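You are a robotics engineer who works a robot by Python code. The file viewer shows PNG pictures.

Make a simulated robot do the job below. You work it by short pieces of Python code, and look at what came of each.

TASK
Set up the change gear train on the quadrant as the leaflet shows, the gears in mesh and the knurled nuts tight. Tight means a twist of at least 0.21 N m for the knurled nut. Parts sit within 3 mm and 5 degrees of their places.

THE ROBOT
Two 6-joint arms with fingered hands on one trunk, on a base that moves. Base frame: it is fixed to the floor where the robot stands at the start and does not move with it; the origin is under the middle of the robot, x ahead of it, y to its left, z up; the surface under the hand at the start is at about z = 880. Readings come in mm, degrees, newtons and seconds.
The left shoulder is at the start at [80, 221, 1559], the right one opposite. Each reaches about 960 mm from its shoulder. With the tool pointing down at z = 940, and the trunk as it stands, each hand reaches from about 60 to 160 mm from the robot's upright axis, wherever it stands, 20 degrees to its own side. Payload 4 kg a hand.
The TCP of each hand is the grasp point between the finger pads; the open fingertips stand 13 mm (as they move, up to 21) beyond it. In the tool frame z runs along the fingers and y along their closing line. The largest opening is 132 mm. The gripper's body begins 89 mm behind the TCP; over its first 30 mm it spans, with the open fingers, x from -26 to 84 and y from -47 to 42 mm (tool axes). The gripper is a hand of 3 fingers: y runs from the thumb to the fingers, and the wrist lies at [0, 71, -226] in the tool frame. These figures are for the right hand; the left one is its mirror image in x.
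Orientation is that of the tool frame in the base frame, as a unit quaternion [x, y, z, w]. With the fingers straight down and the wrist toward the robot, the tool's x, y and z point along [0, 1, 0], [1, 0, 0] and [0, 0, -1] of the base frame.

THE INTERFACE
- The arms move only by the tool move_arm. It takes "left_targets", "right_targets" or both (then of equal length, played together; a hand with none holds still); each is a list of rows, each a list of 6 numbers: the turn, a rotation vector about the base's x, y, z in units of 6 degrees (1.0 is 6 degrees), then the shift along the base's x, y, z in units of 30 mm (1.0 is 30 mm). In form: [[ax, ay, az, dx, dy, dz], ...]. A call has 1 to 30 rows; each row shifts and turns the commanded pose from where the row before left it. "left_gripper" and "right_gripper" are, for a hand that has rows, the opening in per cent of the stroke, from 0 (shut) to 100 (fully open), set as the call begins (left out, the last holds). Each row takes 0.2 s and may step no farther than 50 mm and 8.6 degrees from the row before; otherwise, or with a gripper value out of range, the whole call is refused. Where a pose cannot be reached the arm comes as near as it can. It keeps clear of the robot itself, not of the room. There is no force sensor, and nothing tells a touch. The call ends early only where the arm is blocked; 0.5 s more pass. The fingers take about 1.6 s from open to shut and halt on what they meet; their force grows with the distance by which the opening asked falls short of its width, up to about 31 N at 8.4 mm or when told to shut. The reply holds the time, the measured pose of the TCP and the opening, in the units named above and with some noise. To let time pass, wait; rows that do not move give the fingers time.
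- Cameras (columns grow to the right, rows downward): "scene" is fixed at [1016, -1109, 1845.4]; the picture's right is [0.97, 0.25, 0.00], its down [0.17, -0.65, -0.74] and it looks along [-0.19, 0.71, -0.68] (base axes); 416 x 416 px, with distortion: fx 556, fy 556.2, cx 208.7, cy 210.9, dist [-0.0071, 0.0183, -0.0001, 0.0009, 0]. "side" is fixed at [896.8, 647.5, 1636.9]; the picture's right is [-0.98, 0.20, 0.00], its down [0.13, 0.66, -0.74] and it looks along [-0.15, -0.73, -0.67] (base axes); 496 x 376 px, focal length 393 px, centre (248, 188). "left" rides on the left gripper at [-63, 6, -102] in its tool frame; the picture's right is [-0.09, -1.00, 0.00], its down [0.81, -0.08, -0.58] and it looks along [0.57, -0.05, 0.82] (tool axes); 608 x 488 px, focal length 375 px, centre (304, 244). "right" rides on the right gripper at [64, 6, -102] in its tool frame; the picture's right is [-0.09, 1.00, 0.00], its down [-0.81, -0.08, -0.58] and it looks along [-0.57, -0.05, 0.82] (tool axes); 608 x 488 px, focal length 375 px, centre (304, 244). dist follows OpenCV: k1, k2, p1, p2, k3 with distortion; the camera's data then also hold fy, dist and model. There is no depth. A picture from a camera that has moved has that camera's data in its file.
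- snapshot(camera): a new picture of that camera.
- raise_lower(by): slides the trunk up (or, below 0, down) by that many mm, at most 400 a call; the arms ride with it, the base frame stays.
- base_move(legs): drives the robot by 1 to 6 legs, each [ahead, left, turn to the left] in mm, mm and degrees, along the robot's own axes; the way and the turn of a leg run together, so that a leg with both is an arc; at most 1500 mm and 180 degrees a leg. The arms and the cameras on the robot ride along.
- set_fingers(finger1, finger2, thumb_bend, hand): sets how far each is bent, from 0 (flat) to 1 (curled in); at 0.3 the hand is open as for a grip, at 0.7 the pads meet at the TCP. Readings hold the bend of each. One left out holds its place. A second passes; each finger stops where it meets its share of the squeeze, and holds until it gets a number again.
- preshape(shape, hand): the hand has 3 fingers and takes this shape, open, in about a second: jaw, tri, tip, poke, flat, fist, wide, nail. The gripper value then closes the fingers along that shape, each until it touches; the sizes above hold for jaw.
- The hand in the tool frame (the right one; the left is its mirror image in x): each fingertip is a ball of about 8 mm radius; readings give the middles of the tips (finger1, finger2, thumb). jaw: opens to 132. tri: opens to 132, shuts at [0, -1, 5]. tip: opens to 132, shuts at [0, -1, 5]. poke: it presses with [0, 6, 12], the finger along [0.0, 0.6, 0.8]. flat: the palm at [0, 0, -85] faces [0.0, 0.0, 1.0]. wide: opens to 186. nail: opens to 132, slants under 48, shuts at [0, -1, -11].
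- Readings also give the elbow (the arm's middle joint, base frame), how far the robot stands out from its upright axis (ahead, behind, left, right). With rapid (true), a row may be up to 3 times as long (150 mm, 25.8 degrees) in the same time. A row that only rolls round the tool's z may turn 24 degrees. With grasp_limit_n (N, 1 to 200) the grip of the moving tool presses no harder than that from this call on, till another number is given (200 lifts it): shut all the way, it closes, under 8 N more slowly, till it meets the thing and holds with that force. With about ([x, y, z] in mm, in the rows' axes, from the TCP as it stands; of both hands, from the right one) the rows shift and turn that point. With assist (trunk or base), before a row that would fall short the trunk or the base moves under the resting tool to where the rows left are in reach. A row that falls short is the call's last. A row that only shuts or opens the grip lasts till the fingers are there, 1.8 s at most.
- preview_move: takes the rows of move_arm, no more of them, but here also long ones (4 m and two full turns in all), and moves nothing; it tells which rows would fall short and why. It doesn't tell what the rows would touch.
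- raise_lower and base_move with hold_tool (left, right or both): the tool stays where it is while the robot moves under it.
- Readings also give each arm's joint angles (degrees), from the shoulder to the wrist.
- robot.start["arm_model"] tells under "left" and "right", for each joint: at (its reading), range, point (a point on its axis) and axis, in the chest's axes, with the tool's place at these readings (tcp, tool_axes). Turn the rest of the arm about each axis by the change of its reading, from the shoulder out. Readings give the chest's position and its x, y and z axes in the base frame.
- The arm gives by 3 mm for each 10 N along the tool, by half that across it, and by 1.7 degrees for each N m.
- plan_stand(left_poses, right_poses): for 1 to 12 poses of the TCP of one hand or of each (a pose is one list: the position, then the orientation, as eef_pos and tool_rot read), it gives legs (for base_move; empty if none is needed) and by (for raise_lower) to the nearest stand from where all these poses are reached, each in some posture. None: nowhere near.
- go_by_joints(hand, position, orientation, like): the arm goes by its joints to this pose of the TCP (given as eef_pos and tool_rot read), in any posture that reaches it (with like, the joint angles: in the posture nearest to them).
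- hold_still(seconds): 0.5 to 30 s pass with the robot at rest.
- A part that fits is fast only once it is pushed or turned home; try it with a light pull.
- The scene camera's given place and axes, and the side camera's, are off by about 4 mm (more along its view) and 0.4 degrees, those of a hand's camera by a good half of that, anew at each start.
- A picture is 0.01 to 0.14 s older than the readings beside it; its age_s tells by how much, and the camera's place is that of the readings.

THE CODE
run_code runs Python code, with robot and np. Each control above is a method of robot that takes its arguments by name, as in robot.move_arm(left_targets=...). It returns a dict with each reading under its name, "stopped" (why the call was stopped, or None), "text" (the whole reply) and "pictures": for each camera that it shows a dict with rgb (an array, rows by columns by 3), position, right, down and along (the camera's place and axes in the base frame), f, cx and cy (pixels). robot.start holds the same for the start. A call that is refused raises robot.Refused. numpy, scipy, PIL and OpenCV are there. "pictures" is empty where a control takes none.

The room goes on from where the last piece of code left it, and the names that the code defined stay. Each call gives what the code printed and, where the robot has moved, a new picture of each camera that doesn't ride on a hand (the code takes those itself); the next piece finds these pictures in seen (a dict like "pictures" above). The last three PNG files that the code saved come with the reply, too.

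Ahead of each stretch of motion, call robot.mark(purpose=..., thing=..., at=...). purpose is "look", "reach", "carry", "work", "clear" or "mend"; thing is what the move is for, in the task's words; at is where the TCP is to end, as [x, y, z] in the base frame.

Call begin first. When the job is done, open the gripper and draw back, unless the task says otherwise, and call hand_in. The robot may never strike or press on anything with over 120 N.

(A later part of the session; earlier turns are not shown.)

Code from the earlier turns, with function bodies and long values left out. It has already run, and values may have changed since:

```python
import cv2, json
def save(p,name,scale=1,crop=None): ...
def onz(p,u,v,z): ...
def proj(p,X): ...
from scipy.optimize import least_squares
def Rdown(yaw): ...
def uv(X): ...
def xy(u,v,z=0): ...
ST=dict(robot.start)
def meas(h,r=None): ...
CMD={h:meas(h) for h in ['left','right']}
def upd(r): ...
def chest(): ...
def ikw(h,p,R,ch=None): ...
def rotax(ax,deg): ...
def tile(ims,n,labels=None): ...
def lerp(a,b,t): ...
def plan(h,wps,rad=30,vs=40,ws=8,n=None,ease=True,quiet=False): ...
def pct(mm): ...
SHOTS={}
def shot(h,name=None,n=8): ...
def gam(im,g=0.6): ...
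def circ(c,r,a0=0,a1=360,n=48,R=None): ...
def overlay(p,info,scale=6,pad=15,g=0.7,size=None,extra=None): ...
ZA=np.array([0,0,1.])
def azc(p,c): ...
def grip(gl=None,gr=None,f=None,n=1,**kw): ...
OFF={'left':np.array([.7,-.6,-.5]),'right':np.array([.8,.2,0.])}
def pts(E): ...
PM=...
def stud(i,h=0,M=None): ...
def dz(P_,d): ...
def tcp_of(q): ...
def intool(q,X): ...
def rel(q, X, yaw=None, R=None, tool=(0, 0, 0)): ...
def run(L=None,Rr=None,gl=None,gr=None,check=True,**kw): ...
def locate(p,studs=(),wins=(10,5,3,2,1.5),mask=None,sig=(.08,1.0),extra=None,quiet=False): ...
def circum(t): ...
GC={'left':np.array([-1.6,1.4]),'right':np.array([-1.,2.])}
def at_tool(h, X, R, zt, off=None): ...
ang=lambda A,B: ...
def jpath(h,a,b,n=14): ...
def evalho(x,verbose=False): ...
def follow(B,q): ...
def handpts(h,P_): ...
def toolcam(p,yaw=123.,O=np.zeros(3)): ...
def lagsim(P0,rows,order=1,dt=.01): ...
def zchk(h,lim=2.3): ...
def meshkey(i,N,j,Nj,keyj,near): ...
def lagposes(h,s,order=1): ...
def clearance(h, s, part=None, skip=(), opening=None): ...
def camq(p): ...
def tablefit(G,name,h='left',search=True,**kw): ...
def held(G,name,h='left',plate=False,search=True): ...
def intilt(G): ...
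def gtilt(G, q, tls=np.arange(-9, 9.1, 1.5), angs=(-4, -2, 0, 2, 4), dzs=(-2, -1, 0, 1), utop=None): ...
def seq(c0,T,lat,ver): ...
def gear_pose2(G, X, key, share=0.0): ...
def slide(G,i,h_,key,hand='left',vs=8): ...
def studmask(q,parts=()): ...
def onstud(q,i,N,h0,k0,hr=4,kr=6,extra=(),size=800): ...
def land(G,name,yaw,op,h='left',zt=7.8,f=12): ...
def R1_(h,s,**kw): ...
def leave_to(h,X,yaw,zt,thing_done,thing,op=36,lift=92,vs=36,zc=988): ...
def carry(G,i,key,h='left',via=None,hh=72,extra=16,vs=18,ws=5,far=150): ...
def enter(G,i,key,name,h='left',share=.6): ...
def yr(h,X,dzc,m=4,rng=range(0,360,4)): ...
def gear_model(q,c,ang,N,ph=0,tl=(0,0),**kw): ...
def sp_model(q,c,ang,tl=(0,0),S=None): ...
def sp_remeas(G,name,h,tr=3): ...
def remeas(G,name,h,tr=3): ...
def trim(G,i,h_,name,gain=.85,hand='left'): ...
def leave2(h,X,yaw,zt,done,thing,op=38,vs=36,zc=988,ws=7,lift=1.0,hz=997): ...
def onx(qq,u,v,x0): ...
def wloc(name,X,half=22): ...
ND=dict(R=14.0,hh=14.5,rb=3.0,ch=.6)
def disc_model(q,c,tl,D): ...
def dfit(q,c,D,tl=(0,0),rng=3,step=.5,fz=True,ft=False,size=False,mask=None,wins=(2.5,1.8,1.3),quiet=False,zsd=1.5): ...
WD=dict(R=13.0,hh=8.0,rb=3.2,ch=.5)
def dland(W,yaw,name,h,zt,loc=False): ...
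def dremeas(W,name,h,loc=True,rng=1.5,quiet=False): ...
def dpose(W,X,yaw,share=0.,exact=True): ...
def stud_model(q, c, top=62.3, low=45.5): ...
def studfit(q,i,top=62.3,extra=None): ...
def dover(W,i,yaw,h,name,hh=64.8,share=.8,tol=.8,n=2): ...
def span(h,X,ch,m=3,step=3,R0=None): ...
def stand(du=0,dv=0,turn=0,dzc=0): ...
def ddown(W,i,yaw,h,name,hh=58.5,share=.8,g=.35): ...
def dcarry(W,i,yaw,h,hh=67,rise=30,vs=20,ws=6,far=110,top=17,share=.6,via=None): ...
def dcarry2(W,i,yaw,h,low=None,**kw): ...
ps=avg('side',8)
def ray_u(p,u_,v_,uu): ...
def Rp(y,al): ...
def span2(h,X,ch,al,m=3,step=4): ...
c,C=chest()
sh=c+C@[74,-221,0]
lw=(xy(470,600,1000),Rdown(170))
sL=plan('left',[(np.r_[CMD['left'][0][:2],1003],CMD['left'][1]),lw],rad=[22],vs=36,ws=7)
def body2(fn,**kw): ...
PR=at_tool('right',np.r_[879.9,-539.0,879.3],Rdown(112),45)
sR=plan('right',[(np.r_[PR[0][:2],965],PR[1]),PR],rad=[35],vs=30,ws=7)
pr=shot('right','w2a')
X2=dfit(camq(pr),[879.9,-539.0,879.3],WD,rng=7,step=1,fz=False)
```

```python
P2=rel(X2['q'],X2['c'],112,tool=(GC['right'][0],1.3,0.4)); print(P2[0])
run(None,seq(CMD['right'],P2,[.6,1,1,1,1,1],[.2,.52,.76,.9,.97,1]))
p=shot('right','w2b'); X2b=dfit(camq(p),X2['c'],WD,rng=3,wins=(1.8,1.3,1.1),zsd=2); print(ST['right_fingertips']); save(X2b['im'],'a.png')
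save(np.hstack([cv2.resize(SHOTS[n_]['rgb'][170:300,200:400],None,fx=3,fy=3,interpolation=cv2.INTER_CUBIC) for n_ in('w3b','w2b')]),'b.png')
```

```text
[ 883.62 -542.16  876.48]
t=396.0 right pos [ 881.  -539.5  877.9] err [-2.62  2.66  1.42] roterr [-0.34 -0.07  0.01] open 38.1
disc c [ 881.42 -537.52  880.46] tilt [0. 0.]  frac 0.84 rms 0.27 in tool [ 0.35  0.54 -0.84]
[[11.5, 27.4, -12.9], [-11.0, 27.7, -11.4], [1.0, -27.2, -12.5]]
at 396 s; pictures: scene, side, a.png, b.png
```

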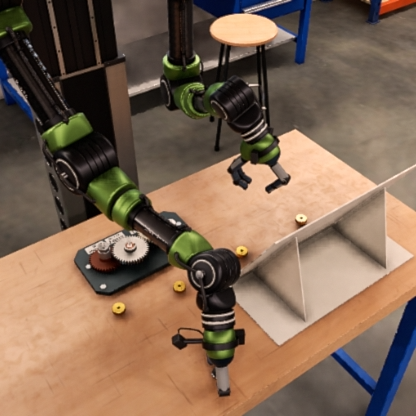

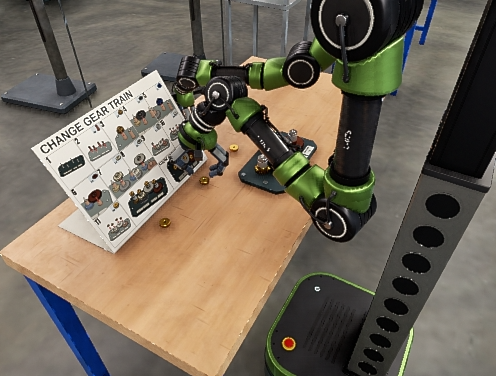

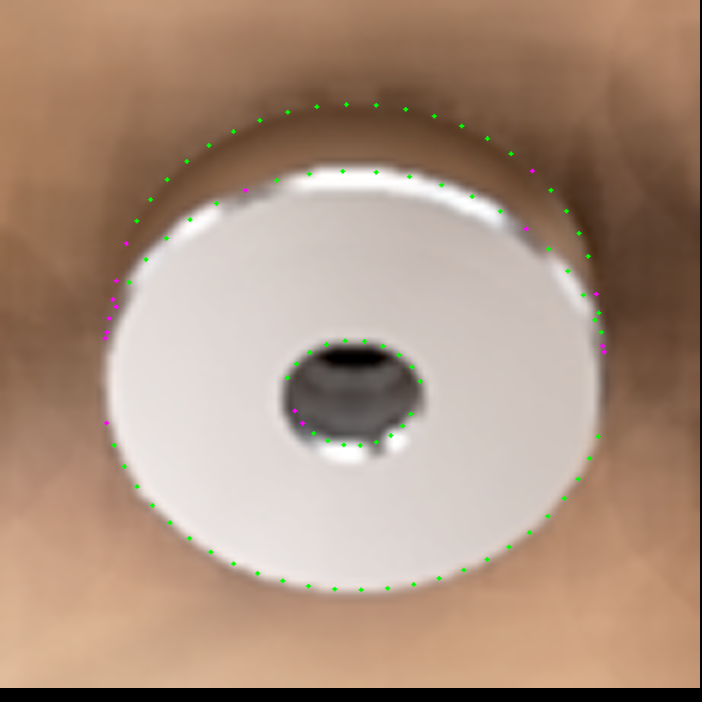

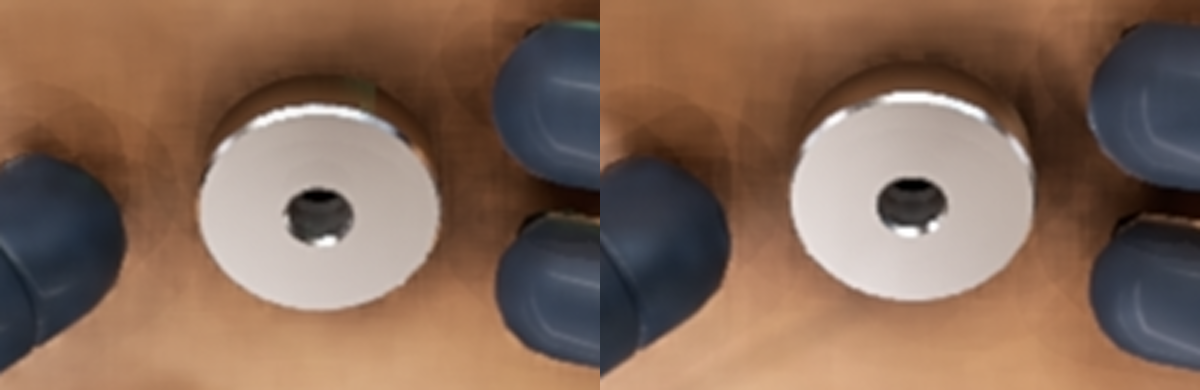

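```python
run(None,[dz(CMD['right'],-.7)],gr=0,grasp_limit_n=6); 
if ST['right_opening']>21.5: grip(gr=0,f=6)
print(circum(ST['right_fingertips']),ST['right_opening'],ST['right_fingertips'])
X2c=dremeas(X2b,'w2c','right',loc=False); print(intilt(X2c)); save(X2c['im'],'c.png')
t=intool(X2c['q'],X2c['c'])
if 17.5<ST['right_opening']<21.5 and t[2]<-.6:
    robot.mark(purpose='carry',thing='fourth washer onto stud 2',at=[float(v) for v in stud(2,45)])
    OFF['right']=tcp_of(X2c['q'])-X2c['q']['cmd'][0]-[0,0,.5]; print(OFF['right'])
    s=dcarry2(X2c,2,128,'right',low=.35,hh=69,vs=22,share=0,top=18); run(None,s)
    X2d=dremeas(X2c,'w2d','right'); print(intilt(X2d),X2d['c']-stud(2,67),ST['right_opening']); save(X2d['im'],'a.png'); save(X2d['q'],'b.png',1.5)
```

```text
t=397.6 right pos [ 880.1 -540.5  877.7] err [-3.52  1.66  1.92] roterr [-0.34 -0.07  0.01] open 18.0
[ 0.2  2.2 11. ] 18.0 [[12.4, 16.7, -9.6], [-12.2, 16.5, -10.4], [0.2, -17.8, -12.1]]
disc c [ 882.04 -538.89  879.45] tilt [0.32 0.02]  frac 0.61 rms 0.27 in tool [ 0.03  0.45 -1.13]
finger side z -1.23 thumb side z -1.02 x-tilt 0.1
[-1.38  2.87  2.04]
right rows 21 min margin 14.5 max joint step 8.2
right clearance {'tips': np.float64(13.1), 'part': np.float64(12.3)}
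24 [ 2.  6.  7. 11. 20. 21. 21. 21. 21. 21. 21. 21. 21. 21. 21. 21. 21. 21. 21. 21. 21. 13.  7.  3.]
t=403.1 right pos [ 612.6 -308.   960. ] err [-3.42  0.44 -0.43] roterr [-0.22 -0.07 -0.08] open 14.0
disc c [ 611.83 -306.68  961.39] tilt [-1.77  2.51]  frac 0.17 rms 0.24 in tool [ 1.99 -0.05 -0.04]
finger side z -0.09 thumb side z 0.02 x-tilt -3.1 [-2.51 -1.45 -0.21] 14.0
at 403 s; pictures: scene, side, c.png, a.png, b.png
```

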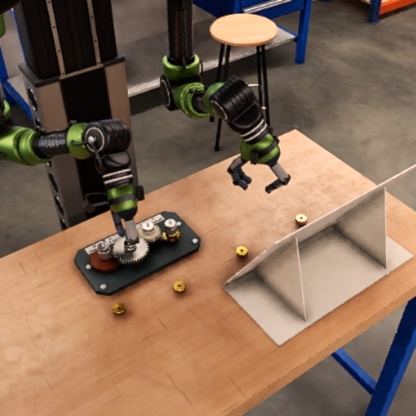

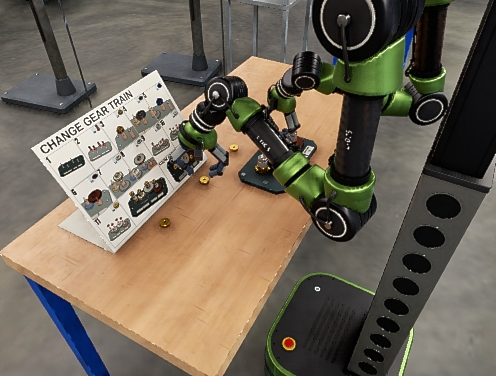

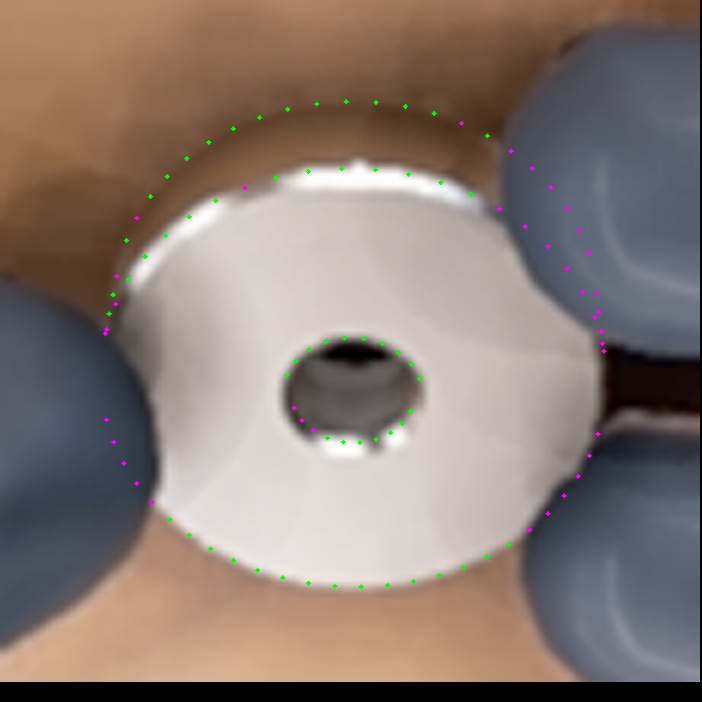

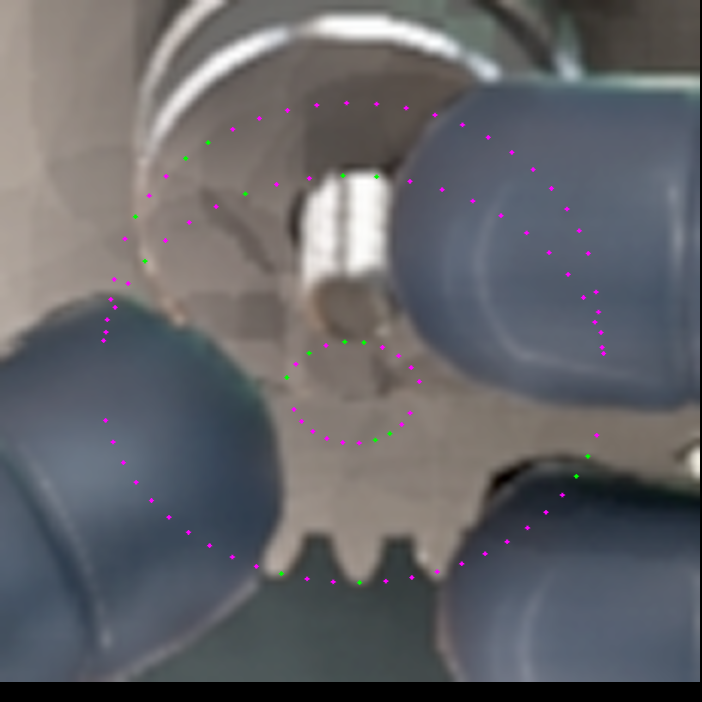

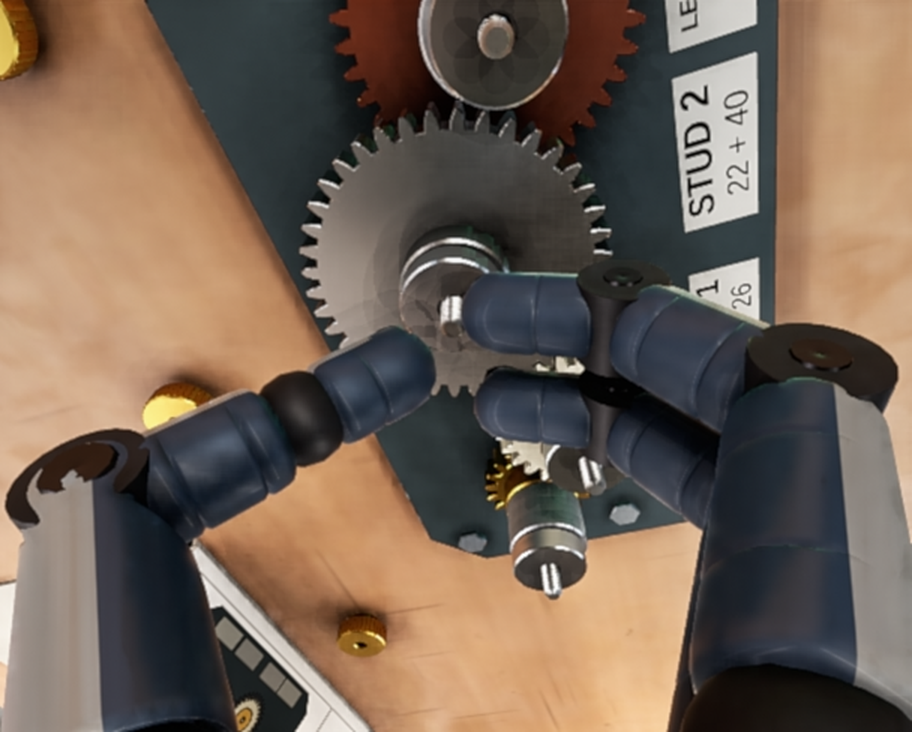

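```python
q=locate(shot('right','w2e'),quiet=True); print(ST['right_opening'])
for i in (2,3,0):
    Wd=dfit(q,stud(i,44.6),WD,rng=1,wins=(2,1.5,1.2)); print(i,Wd['c']-stud(i,0))
NP=dict(n1=(974.6,-71.8),n2=(856.3,-218.7),n3=(745.7,-356.1),n4=(638.4,-444.5))
for dv in (0,-70,-140,-170):
    ch=stand(0,dv,0,130); print(dv,{h:[span(h,stud(i,66),ch) for i in range(4)] for h in('left','right')})
    print('   ',{n_:span('left' if n_ in('n1','n2') else 'right',np.r_[X,894],ch) for n_,X in NP.items()})
save(np.hstack([SHOTS['cA']['rgb'],SHOTS['cD']['rgb']]),'a.png')
```

```text
14.0
disc c [ 614.43 -305.74  938.93] tilt [0. 0.]  frac 0.43 rms 0.28 in tool [-0.64 -0.91 22.42]
2 [ 0.09 -0.51 44.32]
disc c [ 561.47 -329.06  937.63] tilt [0. 0.]  frac 0.37 rms 0.26 in tool [55.46 13.32 23.72]
3 [-0.11  0.81 43.03]
disc c [ 684.51 -220.75  938.57] tilt [0. 0.]  frac 0.68 rms 0.31 in tool [-108.18   22.91   22.78]
0 [ 0.25  0.18 43.97]
0 {'left': [(108, 213, 105), (102, 207, 105), (99, 210, 111), (318, 75, 117)], 'right': [(186, 291, 105), (63, 165, 102), (51, 153, 102), (159, 261, 102)]}
    {'n1': (0, 144, 144), 'n2': (132, 282, 150), 'n3': (168, 153, 345), 'n4': (150, 285, 135)}
-70 {'left': [(117, 225, 108), (108, 219, 111), (105, 225, 120), (99, 228, 129)], 'right': [(54, 162, 108), (54, 159, 105), (45, 150, 105), (39, 141, 102)]}
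    {'n1': (156, 321, 165), 'n2': (135, 273, 138), 'n3': (42, 150, 108), 'n4': (150, 135, 345)}
-140 {'left': [(120, 237, 117), (114, 234, 120), (303, 93, 150), (324, 87, 123)], 'right': [(39, 159, 120), (42, 153, 111), (33, 147, 114), (156, 264, 108)]}
    {'n1': (63, 141, 78), 'n2': (135, 207, 72), 'n3': (96, 150, 54), 'n4': (45, 135, 90)}
-170 {'left': [(336, 105, 129), (327, 99, 132), (339, 96, 117), (105, 207, 102)], 'right': [(174, 306, 132), (36, 153, 117), (27, 144, 117), (27, 138, 111)]}
    {'n1': (87, 141, 54), 'n2': (75, 123, 48), 'n3': (126, 150, 24), 'n4': (69, 135, 66)}
at 403 s; pictures: a.png
```

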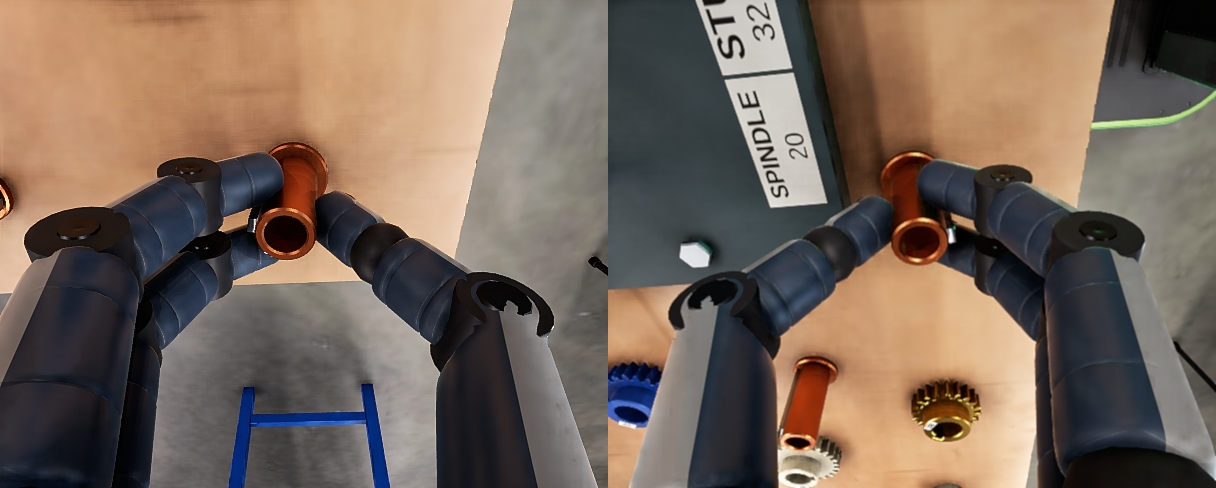

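```python
qq=camq(SHOTS['cA']); print(SHOTS['cA']['st']['left_fingertips'],SHOTS['cA']['st']['left_opening'])
save(SHOTS['cA'],'a.png',3,crop=(100,120,560,340))
print('thumb',[np.round(onx(qq,u,v,-1.5)) for u,v in((336,213),(378,252),(420,285))])
print('thumb back',[np.round(onx(qq,u,v,-4)) for u,v in((335,192),(360,208),(385,224),(410,238),(465,272))])
print('finger',[np.round(onx(qq,u,v,-13.5)) for u,v in((262,175),(197,190),(150,215))])
print('finger back',[np.round(onx(qq,u,v,-16)) for u,v in((265,152),(225,159),(160,178),(110,210))])
print(ST['right_fingertips'],ST['right_opening'])
```

```text
[[-11.8, 14.8, 5.8], [13.3, 11.0, 5.1], [0.0, -12.6, 4.7]] 8.5
thumb [array([ -2., -12.,   8.]), array([ -2., -23., -12.]), array([ -2., -32., -25.])]
thumb back [array([ -4., -12.,  19.]), array([ -4., -19.,   9.]), array([ -4., -26.,  -0.]), array([ -4., -33.,  -7.]), array([ -4., -44., -22.])]
finger [array([-14.,  13.,   7.]), array([-14.,  30.,  -6.]), array([-14.,  38., -21.])]
finger back [array([-16.,  13.,  20.]), array([-16.,  25.,  11.]), array([-16.,  40.,  -6.]), array([-16.,  45., -24.])]
[[11.7, 12.3, -11.7], [-12.9, 13.2, -12.9], [0.2, -14.0, -13.5]] 14.0
at 403 s; pictures: a.png
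```

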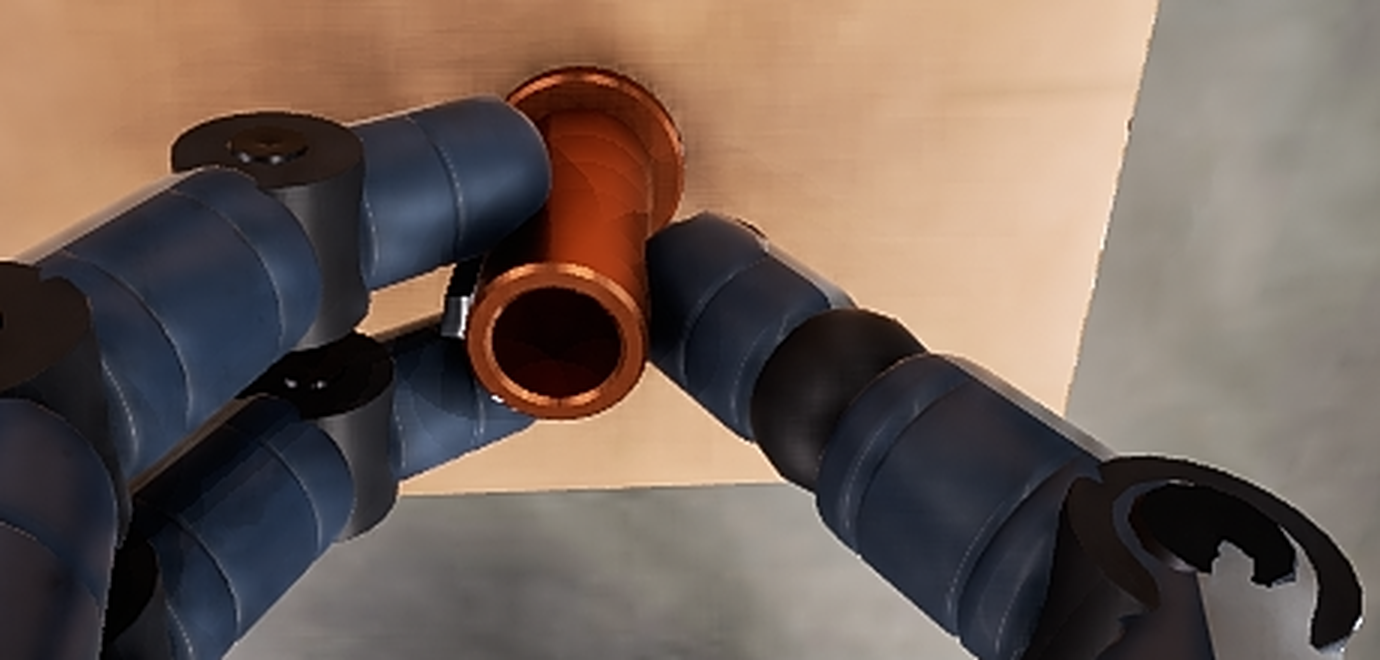

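```python
robot.mark(purpose='clear',thing='fourth washer',at=[float(v) for v in CMD['right'][0]+[0,0,130]])
r=body2(robot.raise_lower,by=130)
X=np.r_[NP['n4'],879.3]; OFF['right']=np.array([-1.,2.,1.]); PR=at_tool('right',X,Rdown(92),58)
robot.mark(purpose='reach',thing='first knurled nut',at=[float(v) for v in PR[0]])
r=robot.preshape(shape='jaw',hand='right'); upd(r)
sR=plan('right',[(np.r_[PR[0][:2],1020],PR[1]),PR],rad=[50],vs=30,ws=7); assert clearance('right',sR,opening=80)>15
run(None,sR,gr=pct(42))
pr=shot('right','n4a'); q=locate(pr); N0=dfit(q,X,ND,rng=5,step=1,fz=False,size=True,wins=(3,2,1.5,1.2)); save(N0['im'],'a.png'); save(pr,'b.png',1.5); print(ST['right_fingertips'])
```

```text
left meas-cmd [-5.55  2.64  1.1 ]
right meas-cmd [-2.82  2.44 -0.33]
None t 405.5 [417.1, 6.0, -41.2] [417.4, 8.5, 1587.2] [-840.0, 0.0]
right rows 11 min margin 17.9 max joint step 5.3
right clearance {'tips': np.float64(62.6)}
t=409.1 right pos [ 633.9 -447.5  936.7] err [-4.57  1.03  0.4 ] roterr [-0.34 -0.12  0.06] open 42.9
code51:14: RuntimeWarning: Mean of empty slice.
  if not quiet: print('locate',x,'inliers',inf['inl'].sum(),'of',(T[2]>0).sum(),'rms',round(float(np.sqrt((r[inf['inl']]**2).mean())),2),'sd',np.sqrt(np.diag(np.linalg.inv(s.jac.T@s.jac)))[3:],'tcp-cmd',tcp_of(q)-q['cmd'][0])
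locate [0. 0. 0. 0. 0. 0.] inliers 0 of 0 rms nan sd [1. 1. 1.] tcp-cmd [-3.69  1.83  2.22]
disc c [ 640.88 -446.34  879.3 ] tilt [0. 0.] {'R': np.float64(14.35), 'hh': np.float64(10.56), 'rb': np.float64(3.31), 'ch': 0.6} frac 0.84 rms 0.33 in tool [-6.11  0.15 59.22]
[[12.3, 29.0, 4.5], [-11.5, 29.2, 6.0], [-0.4, -30.4, 3.5]]
at 409 s; pictures: scene, side, a.png, b.png
```

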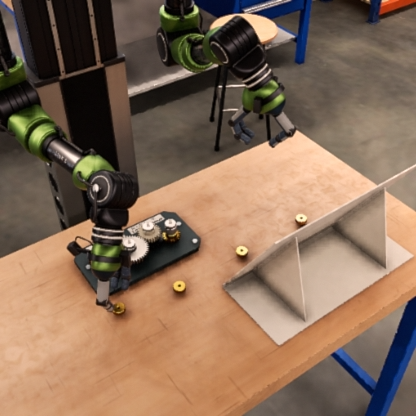

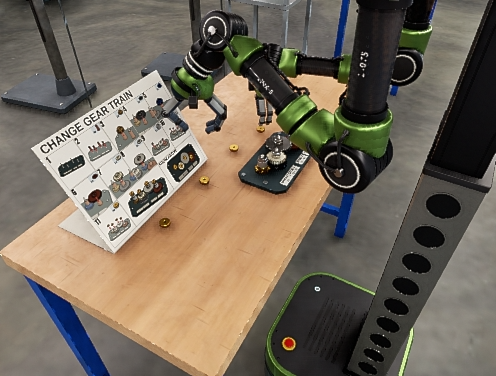

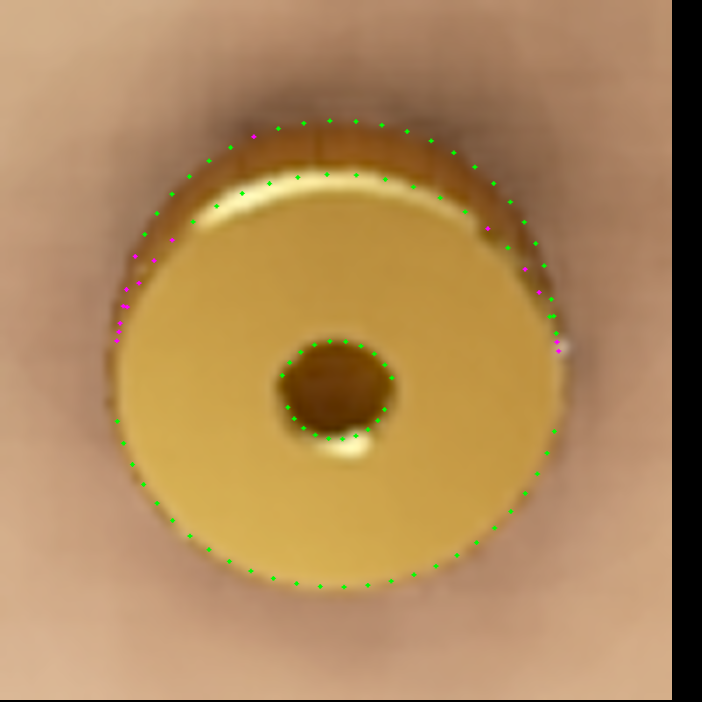

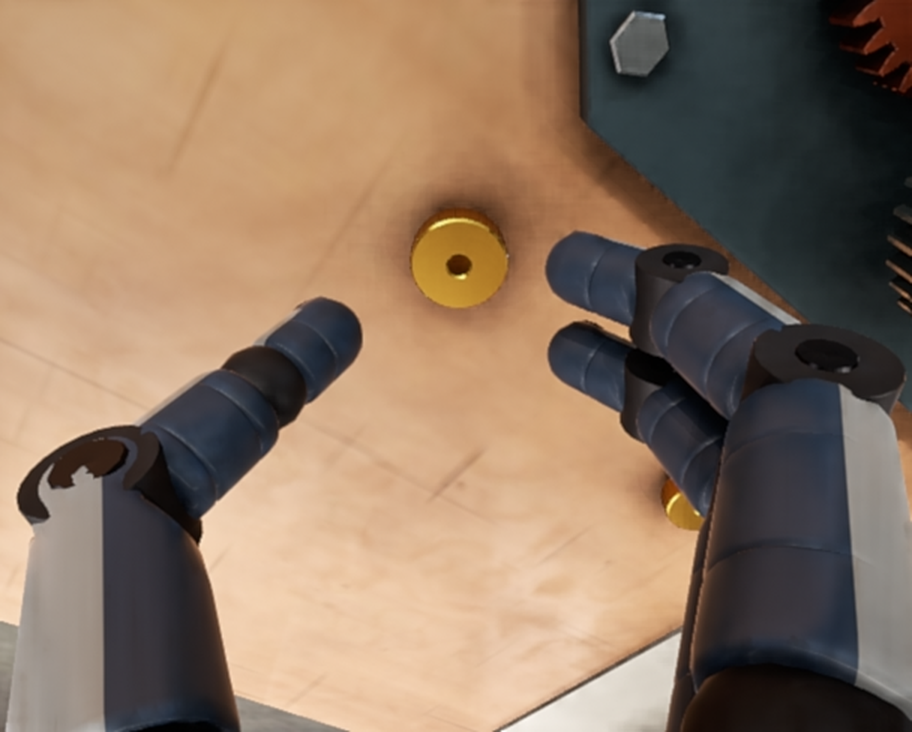

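```python
ims=[];lab=[]
for nm,n_ in (('sp2b','n2'),('sp2a','n2'),('sp1b','n1'),('w1g','n4'),('w1g','n3'),('sp1f2','n3'),('w2d','n2'),('g40s','n2')):
    qq=camq(SHOTS[nm]); u=proj(qq,np.r_[NP[n_],887]); d=np.linalg.norm(qq['position']-np.r_[NP[n_],887]); hw=int(24*375/d*1.2)
    im=cv2.getRectSubPix(gam(qq['rgb'],.75),(2*hw,2*hw),(float(u[0]),float(u[1]))); ims.append(cv2.resize(im,(400,400),interpolation=cv2.INTER_CUBIC)); lab.append(nm+' '+n_)
save(tile(ims,4,lab),'a.png')
```

```text
at 409 s; pictures: a.png
```

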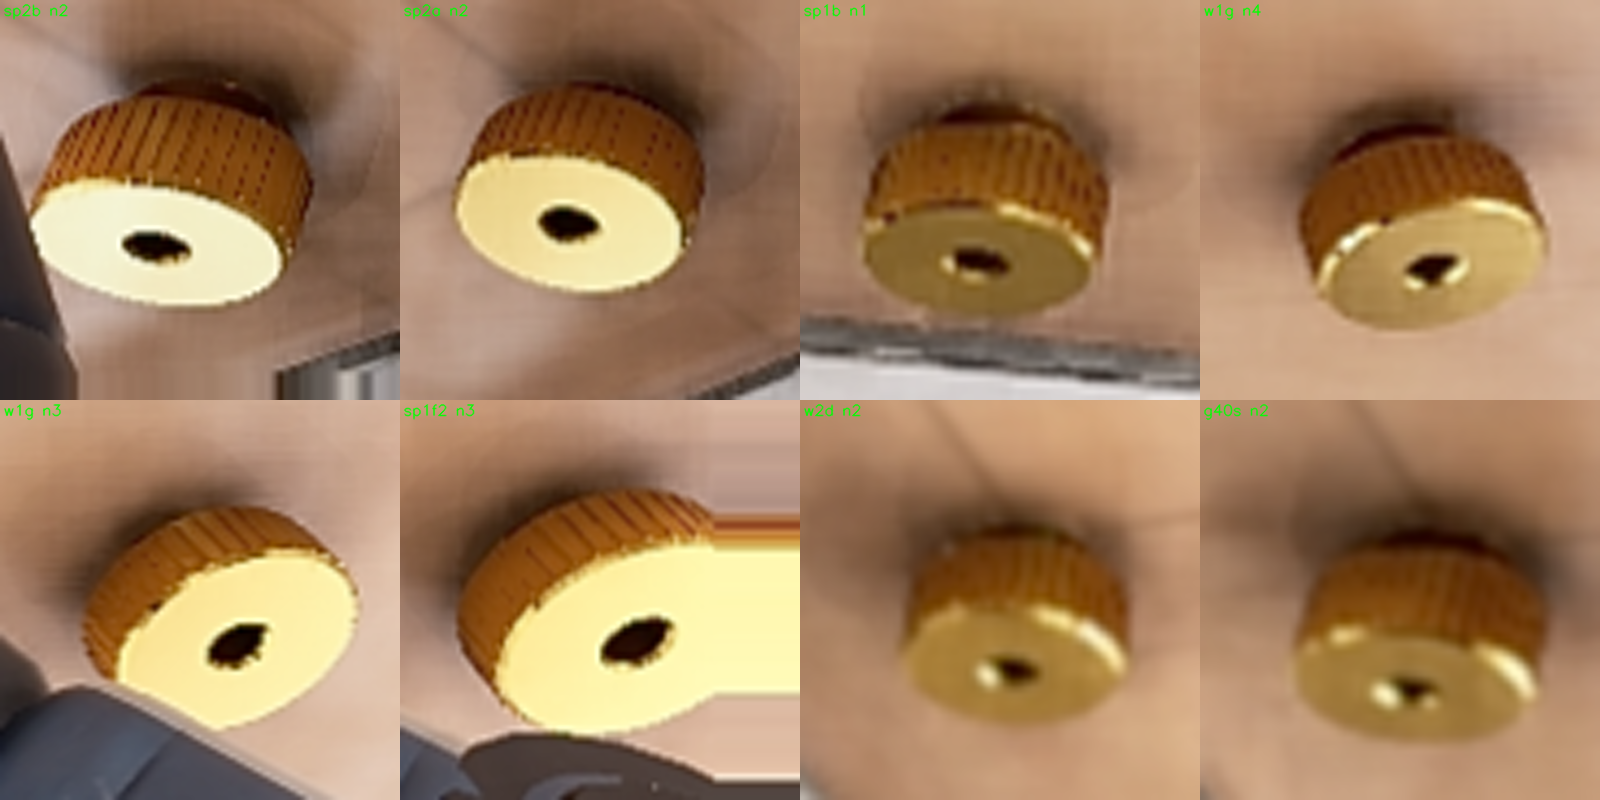

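```python
def joint(names,X,z0=884.5):
    Q=[locate(SHOTS[n_],quiet=True) for n_ in names]; D=dict(R=14.,hh=10.5,rb=3.2,ch=.6); x=np.r_[X,z0,14,10.5,3.2]
    F=[dfit(q,[X[0],X[1],z0],D,rng=4,step=1,fz=False,quiet=True) for q in Q]; x[:2]=np.mean([f['c'][:2] for f in F],0)
    TT=[]
    for q,f in zip(Q,F):
        g=dfit(q,f['c'],D,rng=0,fz=False,size=True,quiet=True,wins=(1.5,1.2)); E=disc_model(q,g['c'],(0,0),g['D']); u=proj(q,pts(E)); Tn=np.concatenate([e[1] for e in E]); t=proj(q,pts(E)+Tn*.05)-u; t/=np.linalg.norm(t,axis=1,keepdims=True)
        TT.append((g['inf']['tgt'],np.stack([-t[:,1],t[:,0]],1),g['inf']['inl'])); print(np.round(g['c'],1),{k:round(float(v),2) for k,v in g['D'].items()},round(g['inf']['frac'],2))
    def f(x): return np.concatenate([((proj(q,pts(disc_model(q,x[:3],(0,0),dict(R=x[3],hh=x[4],rb=x[5],ch=.6))))-T[0])*T[1]).sum(1)*T[2] for q,T in zip(Q,TT)])
    s=least_squares(f,x,loss='soft_l1'); print('joint',s.x,'top',s.x[2]+s.x[4],'rms',np.sqrt((s.fun**2).mean())); return s.x
a3=joint(['w1g','sp1e','w4e','w3e','w1d'],NP['n3']); a4=joint(['w1g','sp2d','w3e','w4e','w1d'],NP['n4'])
qq=camq(SHOTS['sp2b']); g=dfit(qq,np.r_[NP['n2'],a3[2]],dict(R=a3[3],hh=a3[4],rb=a3[5],ch=.6),rng=5,step=1,fz=False)
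ex=np.concatenate([proj(qq,circ(np.r_[g['c'][:2],879.3],r_,azc(qq,g['c'])-60,azc(qq,g['c'])+60,12)[0]) for r_ in (9,)])
save(overlay(qq,g['inf'],size=700,pad=16,extra=ex),'a.png')
```

```text
[ 745.7 -356.3  884.5] {'R': 14.11, 'hh': 9.9, 'rb': 3.22, 'ch': 0.6} 0.78
[ 745.8 -356.3  884.5] {'R': 14.04, 'hh': 9.78, 'rb': 3.2, 'ch': 0.6} 0.79
[ 745.7 -356.3  884.5] {'R': 13.96, 'hh': 10.01, 'rb': 3.17, 'ch': 0.6} 0.81
[ 746.6 -355.9  884.5] {'R': 14.02, 'hh': 10.1, 'rb': 2.78, 'ch': 0.6} 0.82
[ 745.7 -356.3  884.5] {'R': 14.01, 'hh': 9.95, 'rb': 3.14, 'ch': 0.6} 0.82
joint [ 745.66 -355.7   885.1    14.      9.86    3.11] top 894.9577331592213 rms 0.32371131303195705
[ 637.9 -447.1  884.5] {'R': 14.28, 'hh': 9.75, 'rb': 2.92, 'ch': 0.6} 0.9
[ 638.3 -446.5  884.5] {'R': 13.97, 'hh': 9.95, 'rb': 3.28, 'ch': 0.6} 0.87
[ 639.  -446.6  884.5] {'R': 14.14, 'hh': 9.47, 'rb': 2.92, 'ch': 0.6} 0.81
[ 638.  -446.8  884.5] {'R': 13.96, 'hh': 10.16, 'rb': 3.27, 'ch': 0.6} 0.9
[ 637.7 -447.3  884.5] {'R': 14.27, 'hh': 9.76, 'rb': 2.97, 'ch': 0.6} 0.94
joint [ 638.18 -446.07  885.22   14.05    9.74    3.08] top 894.9584251124584 rms 0.3284490097065146
disc c [ 854.23 -213.84  885.1 ] tilt [0. 0.]  frac 0.61 rms 0.34 in tool [131.67  75.24   0.2 ]
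at 409 s; pictures: a.png
```

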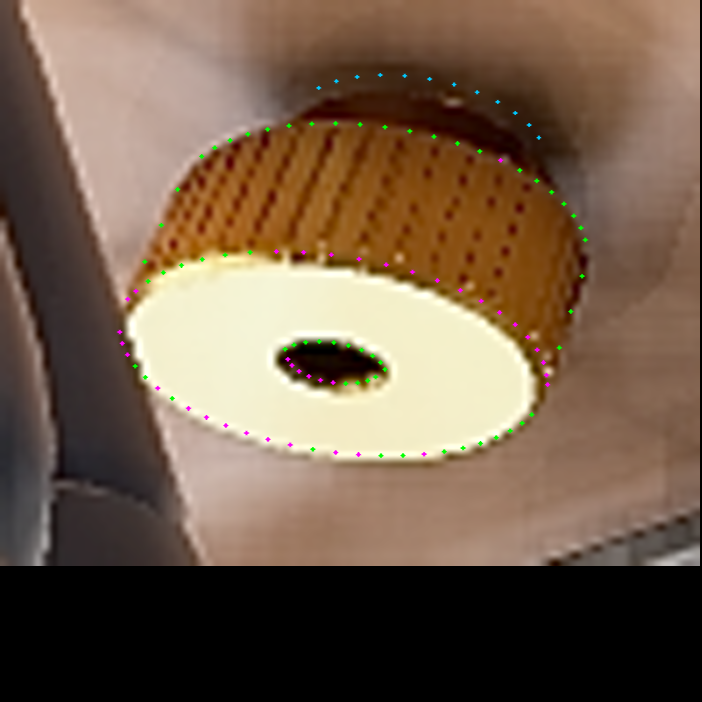

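```python
ND=dict(R=14.0,hh=10.0,rb=3.15,ch=.6); COL=5.0
q=N0['q']; c=onz(q,*proj(q,N0['c']+[0,0,N0['D']['hh']]),895.)-[0,0,10]
N1=dfit(q,c,ND,rng=1,fz=False)
P2=rel(q,N1['c'],92,tool=(GC['right'][0],1.8,10.8)); run(None,seq(CMD['right'],P2,[.6,1,1,1,1,1],[.2,.52,.76,.9,.97,1]))
p=shot('right','n4b'); N2=dfit(camq(p),N1['c'],ND,rng=3,wins=(1.8,1.3,1.1),zsd=2); t=intool(N2['q'],N2['c']); save(N2['im'],'c.png')
if t[2]<12 and abs(t[1]-1.8)<2.6 and abs(t[0]-GC['right'][0])<2.6:
    grip(gr=0,f=12); print(circum(ST['right_fingertips']),ST['right_opening'])
    N3=dremeas(N2,'n4c','right',loc=False); print(intilt(N3)); save(N3['im'],'a.png'); save(N3['q'],'b.png',1.5)
```

```text
disc c [ 638.48 -446.17  885.  ] tilt [0. 0.]  frac 0.76 rms 0.30 in tool [-3.72  0.4  53.52]
t=411.0 right pos [ 638.8 -448.3  895.1] err [-2.44  1.54  1.52] roterr [-0.23 -0.12  0.06] open 43.3
disc c [ 638.27 -445.57  883.64] tilt [0. 0.]  frac 0.72 rms 0.32 in tool [ 0.57  1.25 11.28]
t=412.7 right pos [ 638.9 -448.5  895.3] err [-2.34  1.34  1.72] roterr [-0.46 -0.12  0.18] open 21.7
right tips [[11.9, 18.7, 5.4], [-12.9, 17.1, 5.1], [-0.5, -18.4, 4.8]] [0.63, 0.65, 0.63]
[ 0.5  2.4 11.9] 21.7
disc c [ 638.61 -445.75  883.37] tilt [-0.73 -1.68]  frac 0.61 rms 0.22 in tool [ 0.32  1.27 11.65]
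finger side z 11.91 thumb side z 11.36 x-tilt 1.7
at 413 s; pictures: scene, side, c.png, a.png, b.png
```

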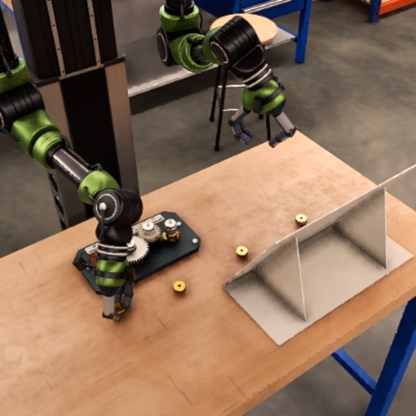

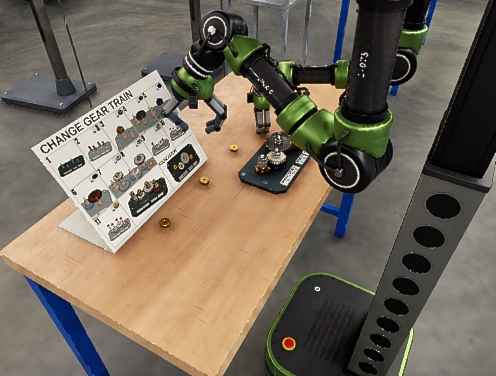

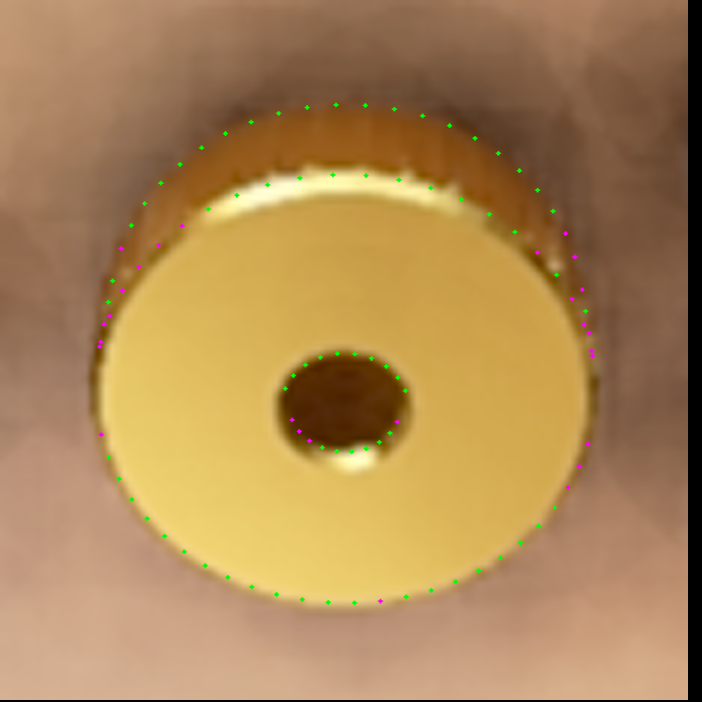

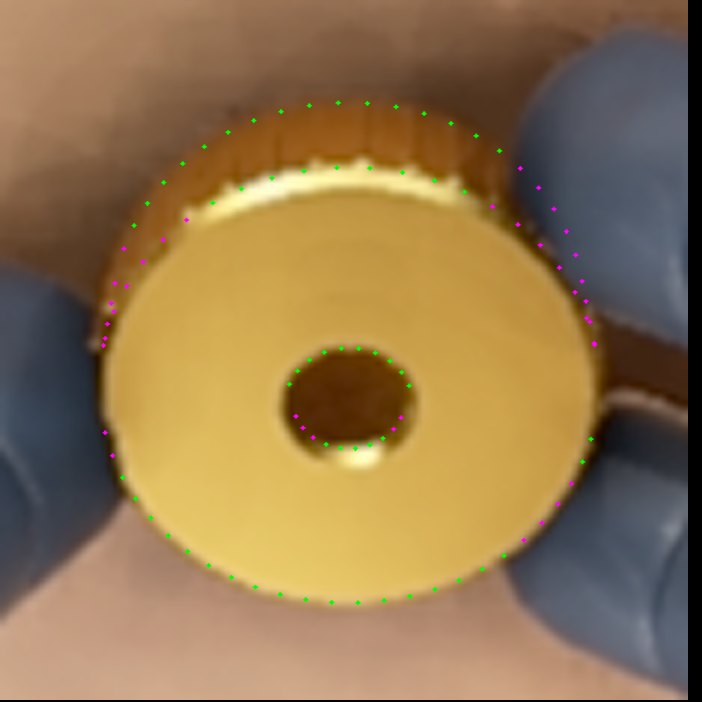

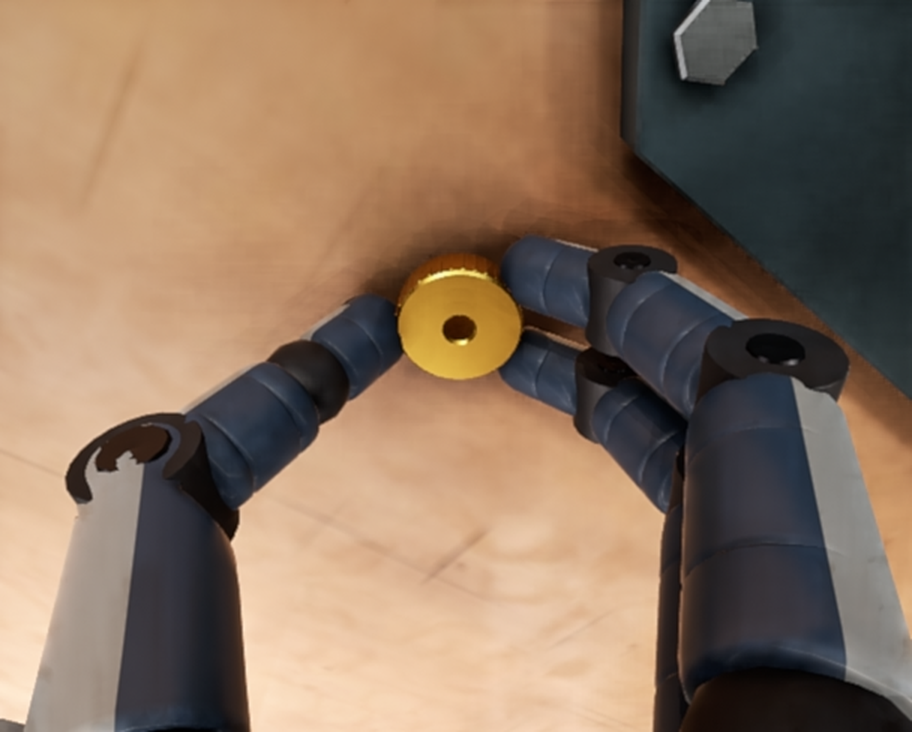

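```python
q=N2['q']; c=onz(q,*proj(q,N2['c']+[0,0,10]),895.)-[0,0,10]; g=dfit(q,c,dict(ND,R=13.8),rng=0,fz=False,size=True,wins=(1.5,1.2))
NDh={'right':dict(R=float(g['D']['R']),hh=float(g['D']['hh']),rb=float(g['D']['rb']),ch=.6),'left':ND}
q=N3['q']; c=onz(q,*proj(q,N3['c']+[0,0,10]),895.)-[0,0,10]; N3=dfit(q,c,NDh['right'],rng=0,ft=True,wins=(1.5,1.2)); print(intilt(N3))
ch=chest()
for z in (62,72,82,100): print(z,[y for y in range(20,160,2) if ikw('right',stud(3,z),Rdown(y),ch)[1]>2.5][::1][0::1][:1],[y for y in range(20,150,2) if ikw('right',stud(3,z),Rdown(y),ch)[1]>2.5][-1:])
```

```text
disc c [ 637.7  -445.56  885.  ] tilt [0. 0.] {'R': np.float64(13.91), 'hh': np.float64(9.56), 'rb': np.float64(3.2), 'ch': 0.6} frac 0.70 rms 0.28 in tool [1.14 1.29 9.92]
disc c [ 637.67 -445.68  885.16] tilt [-0.67 -0.92]  frac 0.62 rms 0.24 in tool [1.26 1.37 9.86]
finger side z 10.10 thumb side z 9.61 x-tilt 0.9
62 [42] [146]
72 [44] [146]
82 [46] [146]
100 [50] [146]
at 413 s; pictures: none, as the robot has not moved
```

```python
NDh['right']=dict(R=13.96,hh=9.8,rb=3.2,ch=.6)
N3=dfit(N3['q'],N3['c']+[.4,0,-.7],NDh['right'],rng=0,ft=True,wins=(1.5,1.2))
def ncarry(W,i,yaw,h,hh=73,rise=45,vs=18,ws=6,far=90,top=18,share=.6):
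    hov=dpose(W,stud(i,hh),yaw,share); c0=CMD[h]; d=np.linalg.norm(hov[0][:2]-c0[0][:2]); t=max(.15,1-far/d)
    mid=lerp(c0,hov,t); mid=(np.r_[mid[0][:2],hov[0][2]+top],mid[1])
    s=plan(h,[dz(c0,rise),mid,dz(hov,top),hov],rad=[20,30,12],vs=vs,ws=ws)
    b=intool(W['q'],W['c']); assert clearance(h,s,part=(14,b[2]+COL,3),skip=(i,))>4
    return s
robot.mark(purpose='carry',thing='first knurled nut onto the leadscrew',at=[float(v) for v in stud(3,76)])
s=ncarry(N3,3,142,'right'); run(None,s)
N4=dremeas(N3,'n4d','right'); print(intilt(N4),N4['c']-stud(3,COL),ST['right_opening']); save(N4['im'],'a.png'); save(N4['q'],'b.png',1.5)
```

```text
disc c [ 638.17 -445.72  884.2 ] tilt [-0.75 -1.29]  frac 0.62 rms 0.22 in tool [ 0.76  1.31 10.83]
right rows 15 min margin 10.2 max joint step 5.7
right clearance {'tips': np.float64(12.8), 'part': np.float64(9.2)}
t=416.1 right pos [ 564.2 -329.8  978.9] err [-1.29  3.05  1.94] roterr [-0.1  -0.28 -0.16] open 21.1
disc c [ 560.91 -329.59  969.98] tilt [-1.01 -2.32]  frac 0.68 rms 0.32 in tool [1.38 1.26 9.89]
finger side z 10.86 thumb side z 8.82 x-tilt 1.4 [-0.67  0.28 70.38] 21.1
at 416 s; pictures: scene, side, a.png, b.png
```

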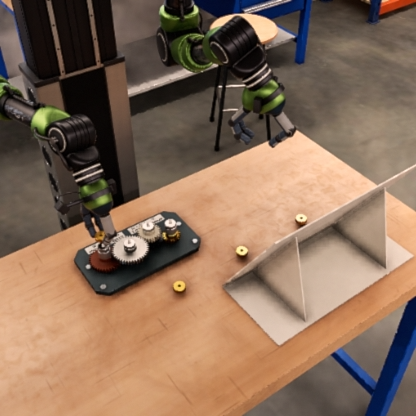

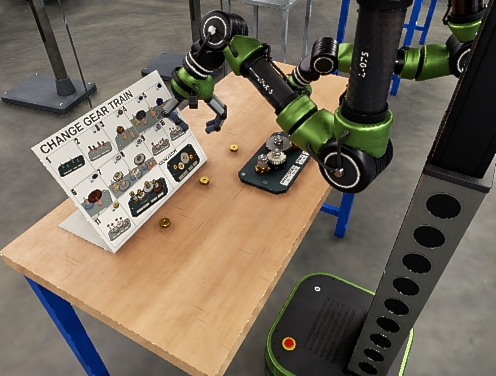

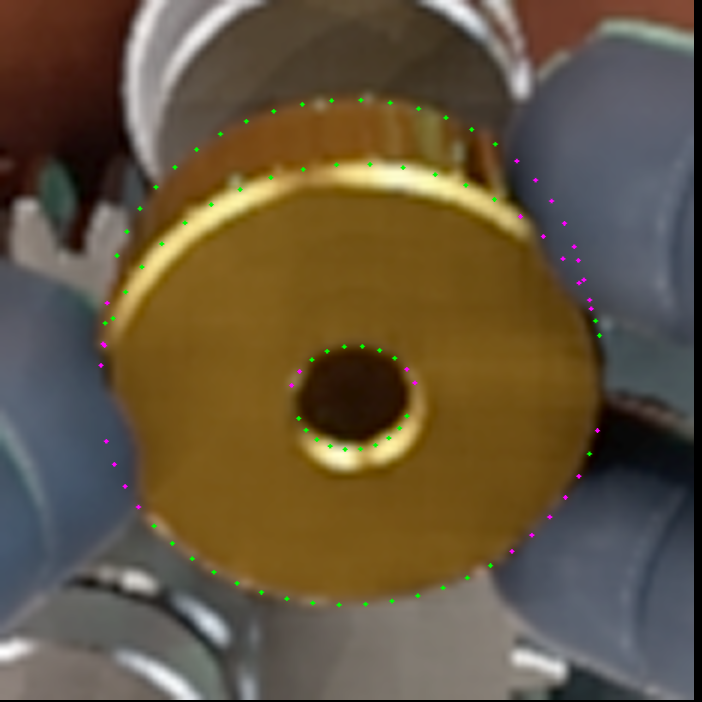

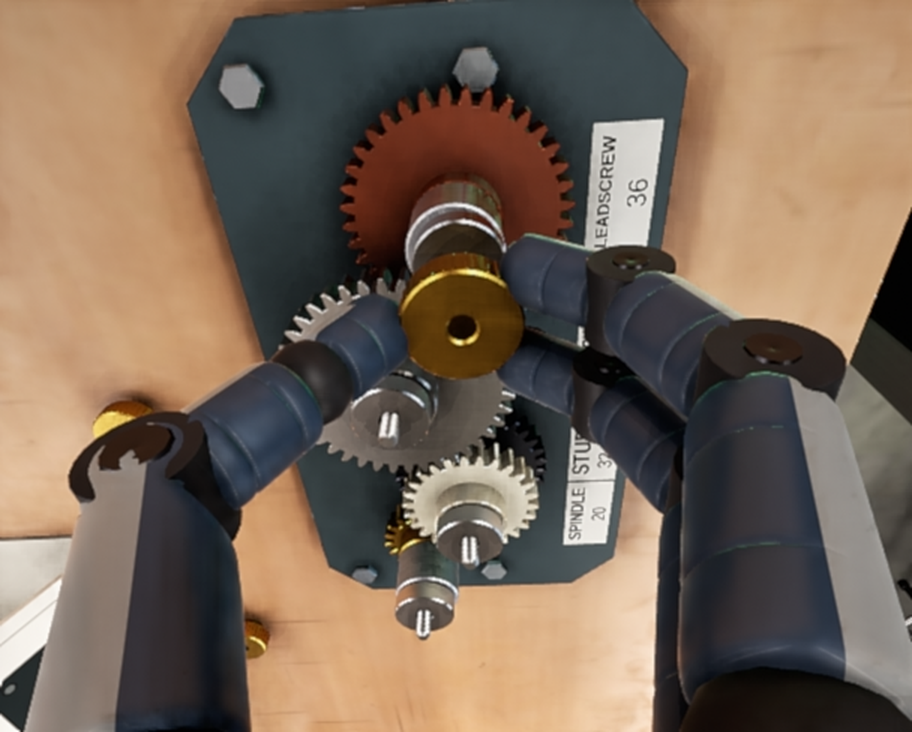

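```python
def nmeas(W,name,h,i,rng=1.5):
    W2=dremeas(W,name,h,rng=rng,quiet=True); q=W2['q']; t=intool(q,W2['c'])
    print('%s: nut bottom h %.2f off %s tilt %s frac %.2f | in tool %s | tcp h %.2f tcp-cmd %s open %.1f'%(name,W2['c'][2]-PM['z']-COL,np.round((W2['c']-stud(i))[:2],2),np.round(W2['tl'],1),W2['inf']['frac'],np.round(t,2),tcp_of(q)[2]-PM['z'],np.round(tcp_of(q)-q['cmd'][0],2),ST[h+'_opening'])); return W2
e=N4['c']-stud(3,60.3+COL); T=dpose(N4,stud(3,60.3+COL)+e*[.3,.3,0],142,.7)
run(None,seq(CMD['right'],T,[.6,1,1,1,1,1],[.15,.38,.6,.78,.91,1]))
N5=nmeas(N4,'n4e','right',3); save(N5['im'],'a.png')
```

```text
t=418.2 right pos [ 563.7 -331.   967.8] err [-2.49  2.19  0.96] roterr [-0.28 -0.32 -0.17] open 20.8
n4e: nut bottom h 58.68 off [ 0.22 -0.91] tilt [ 0.1 -0.6] frac 0.70 | in tool [ 1.39  0.77 10.06] | tcp h 73.68 tcp-cmd [-2.55  2.94  1.44] open 20.8
at 418 s; pictures: scene, side, a.png
```

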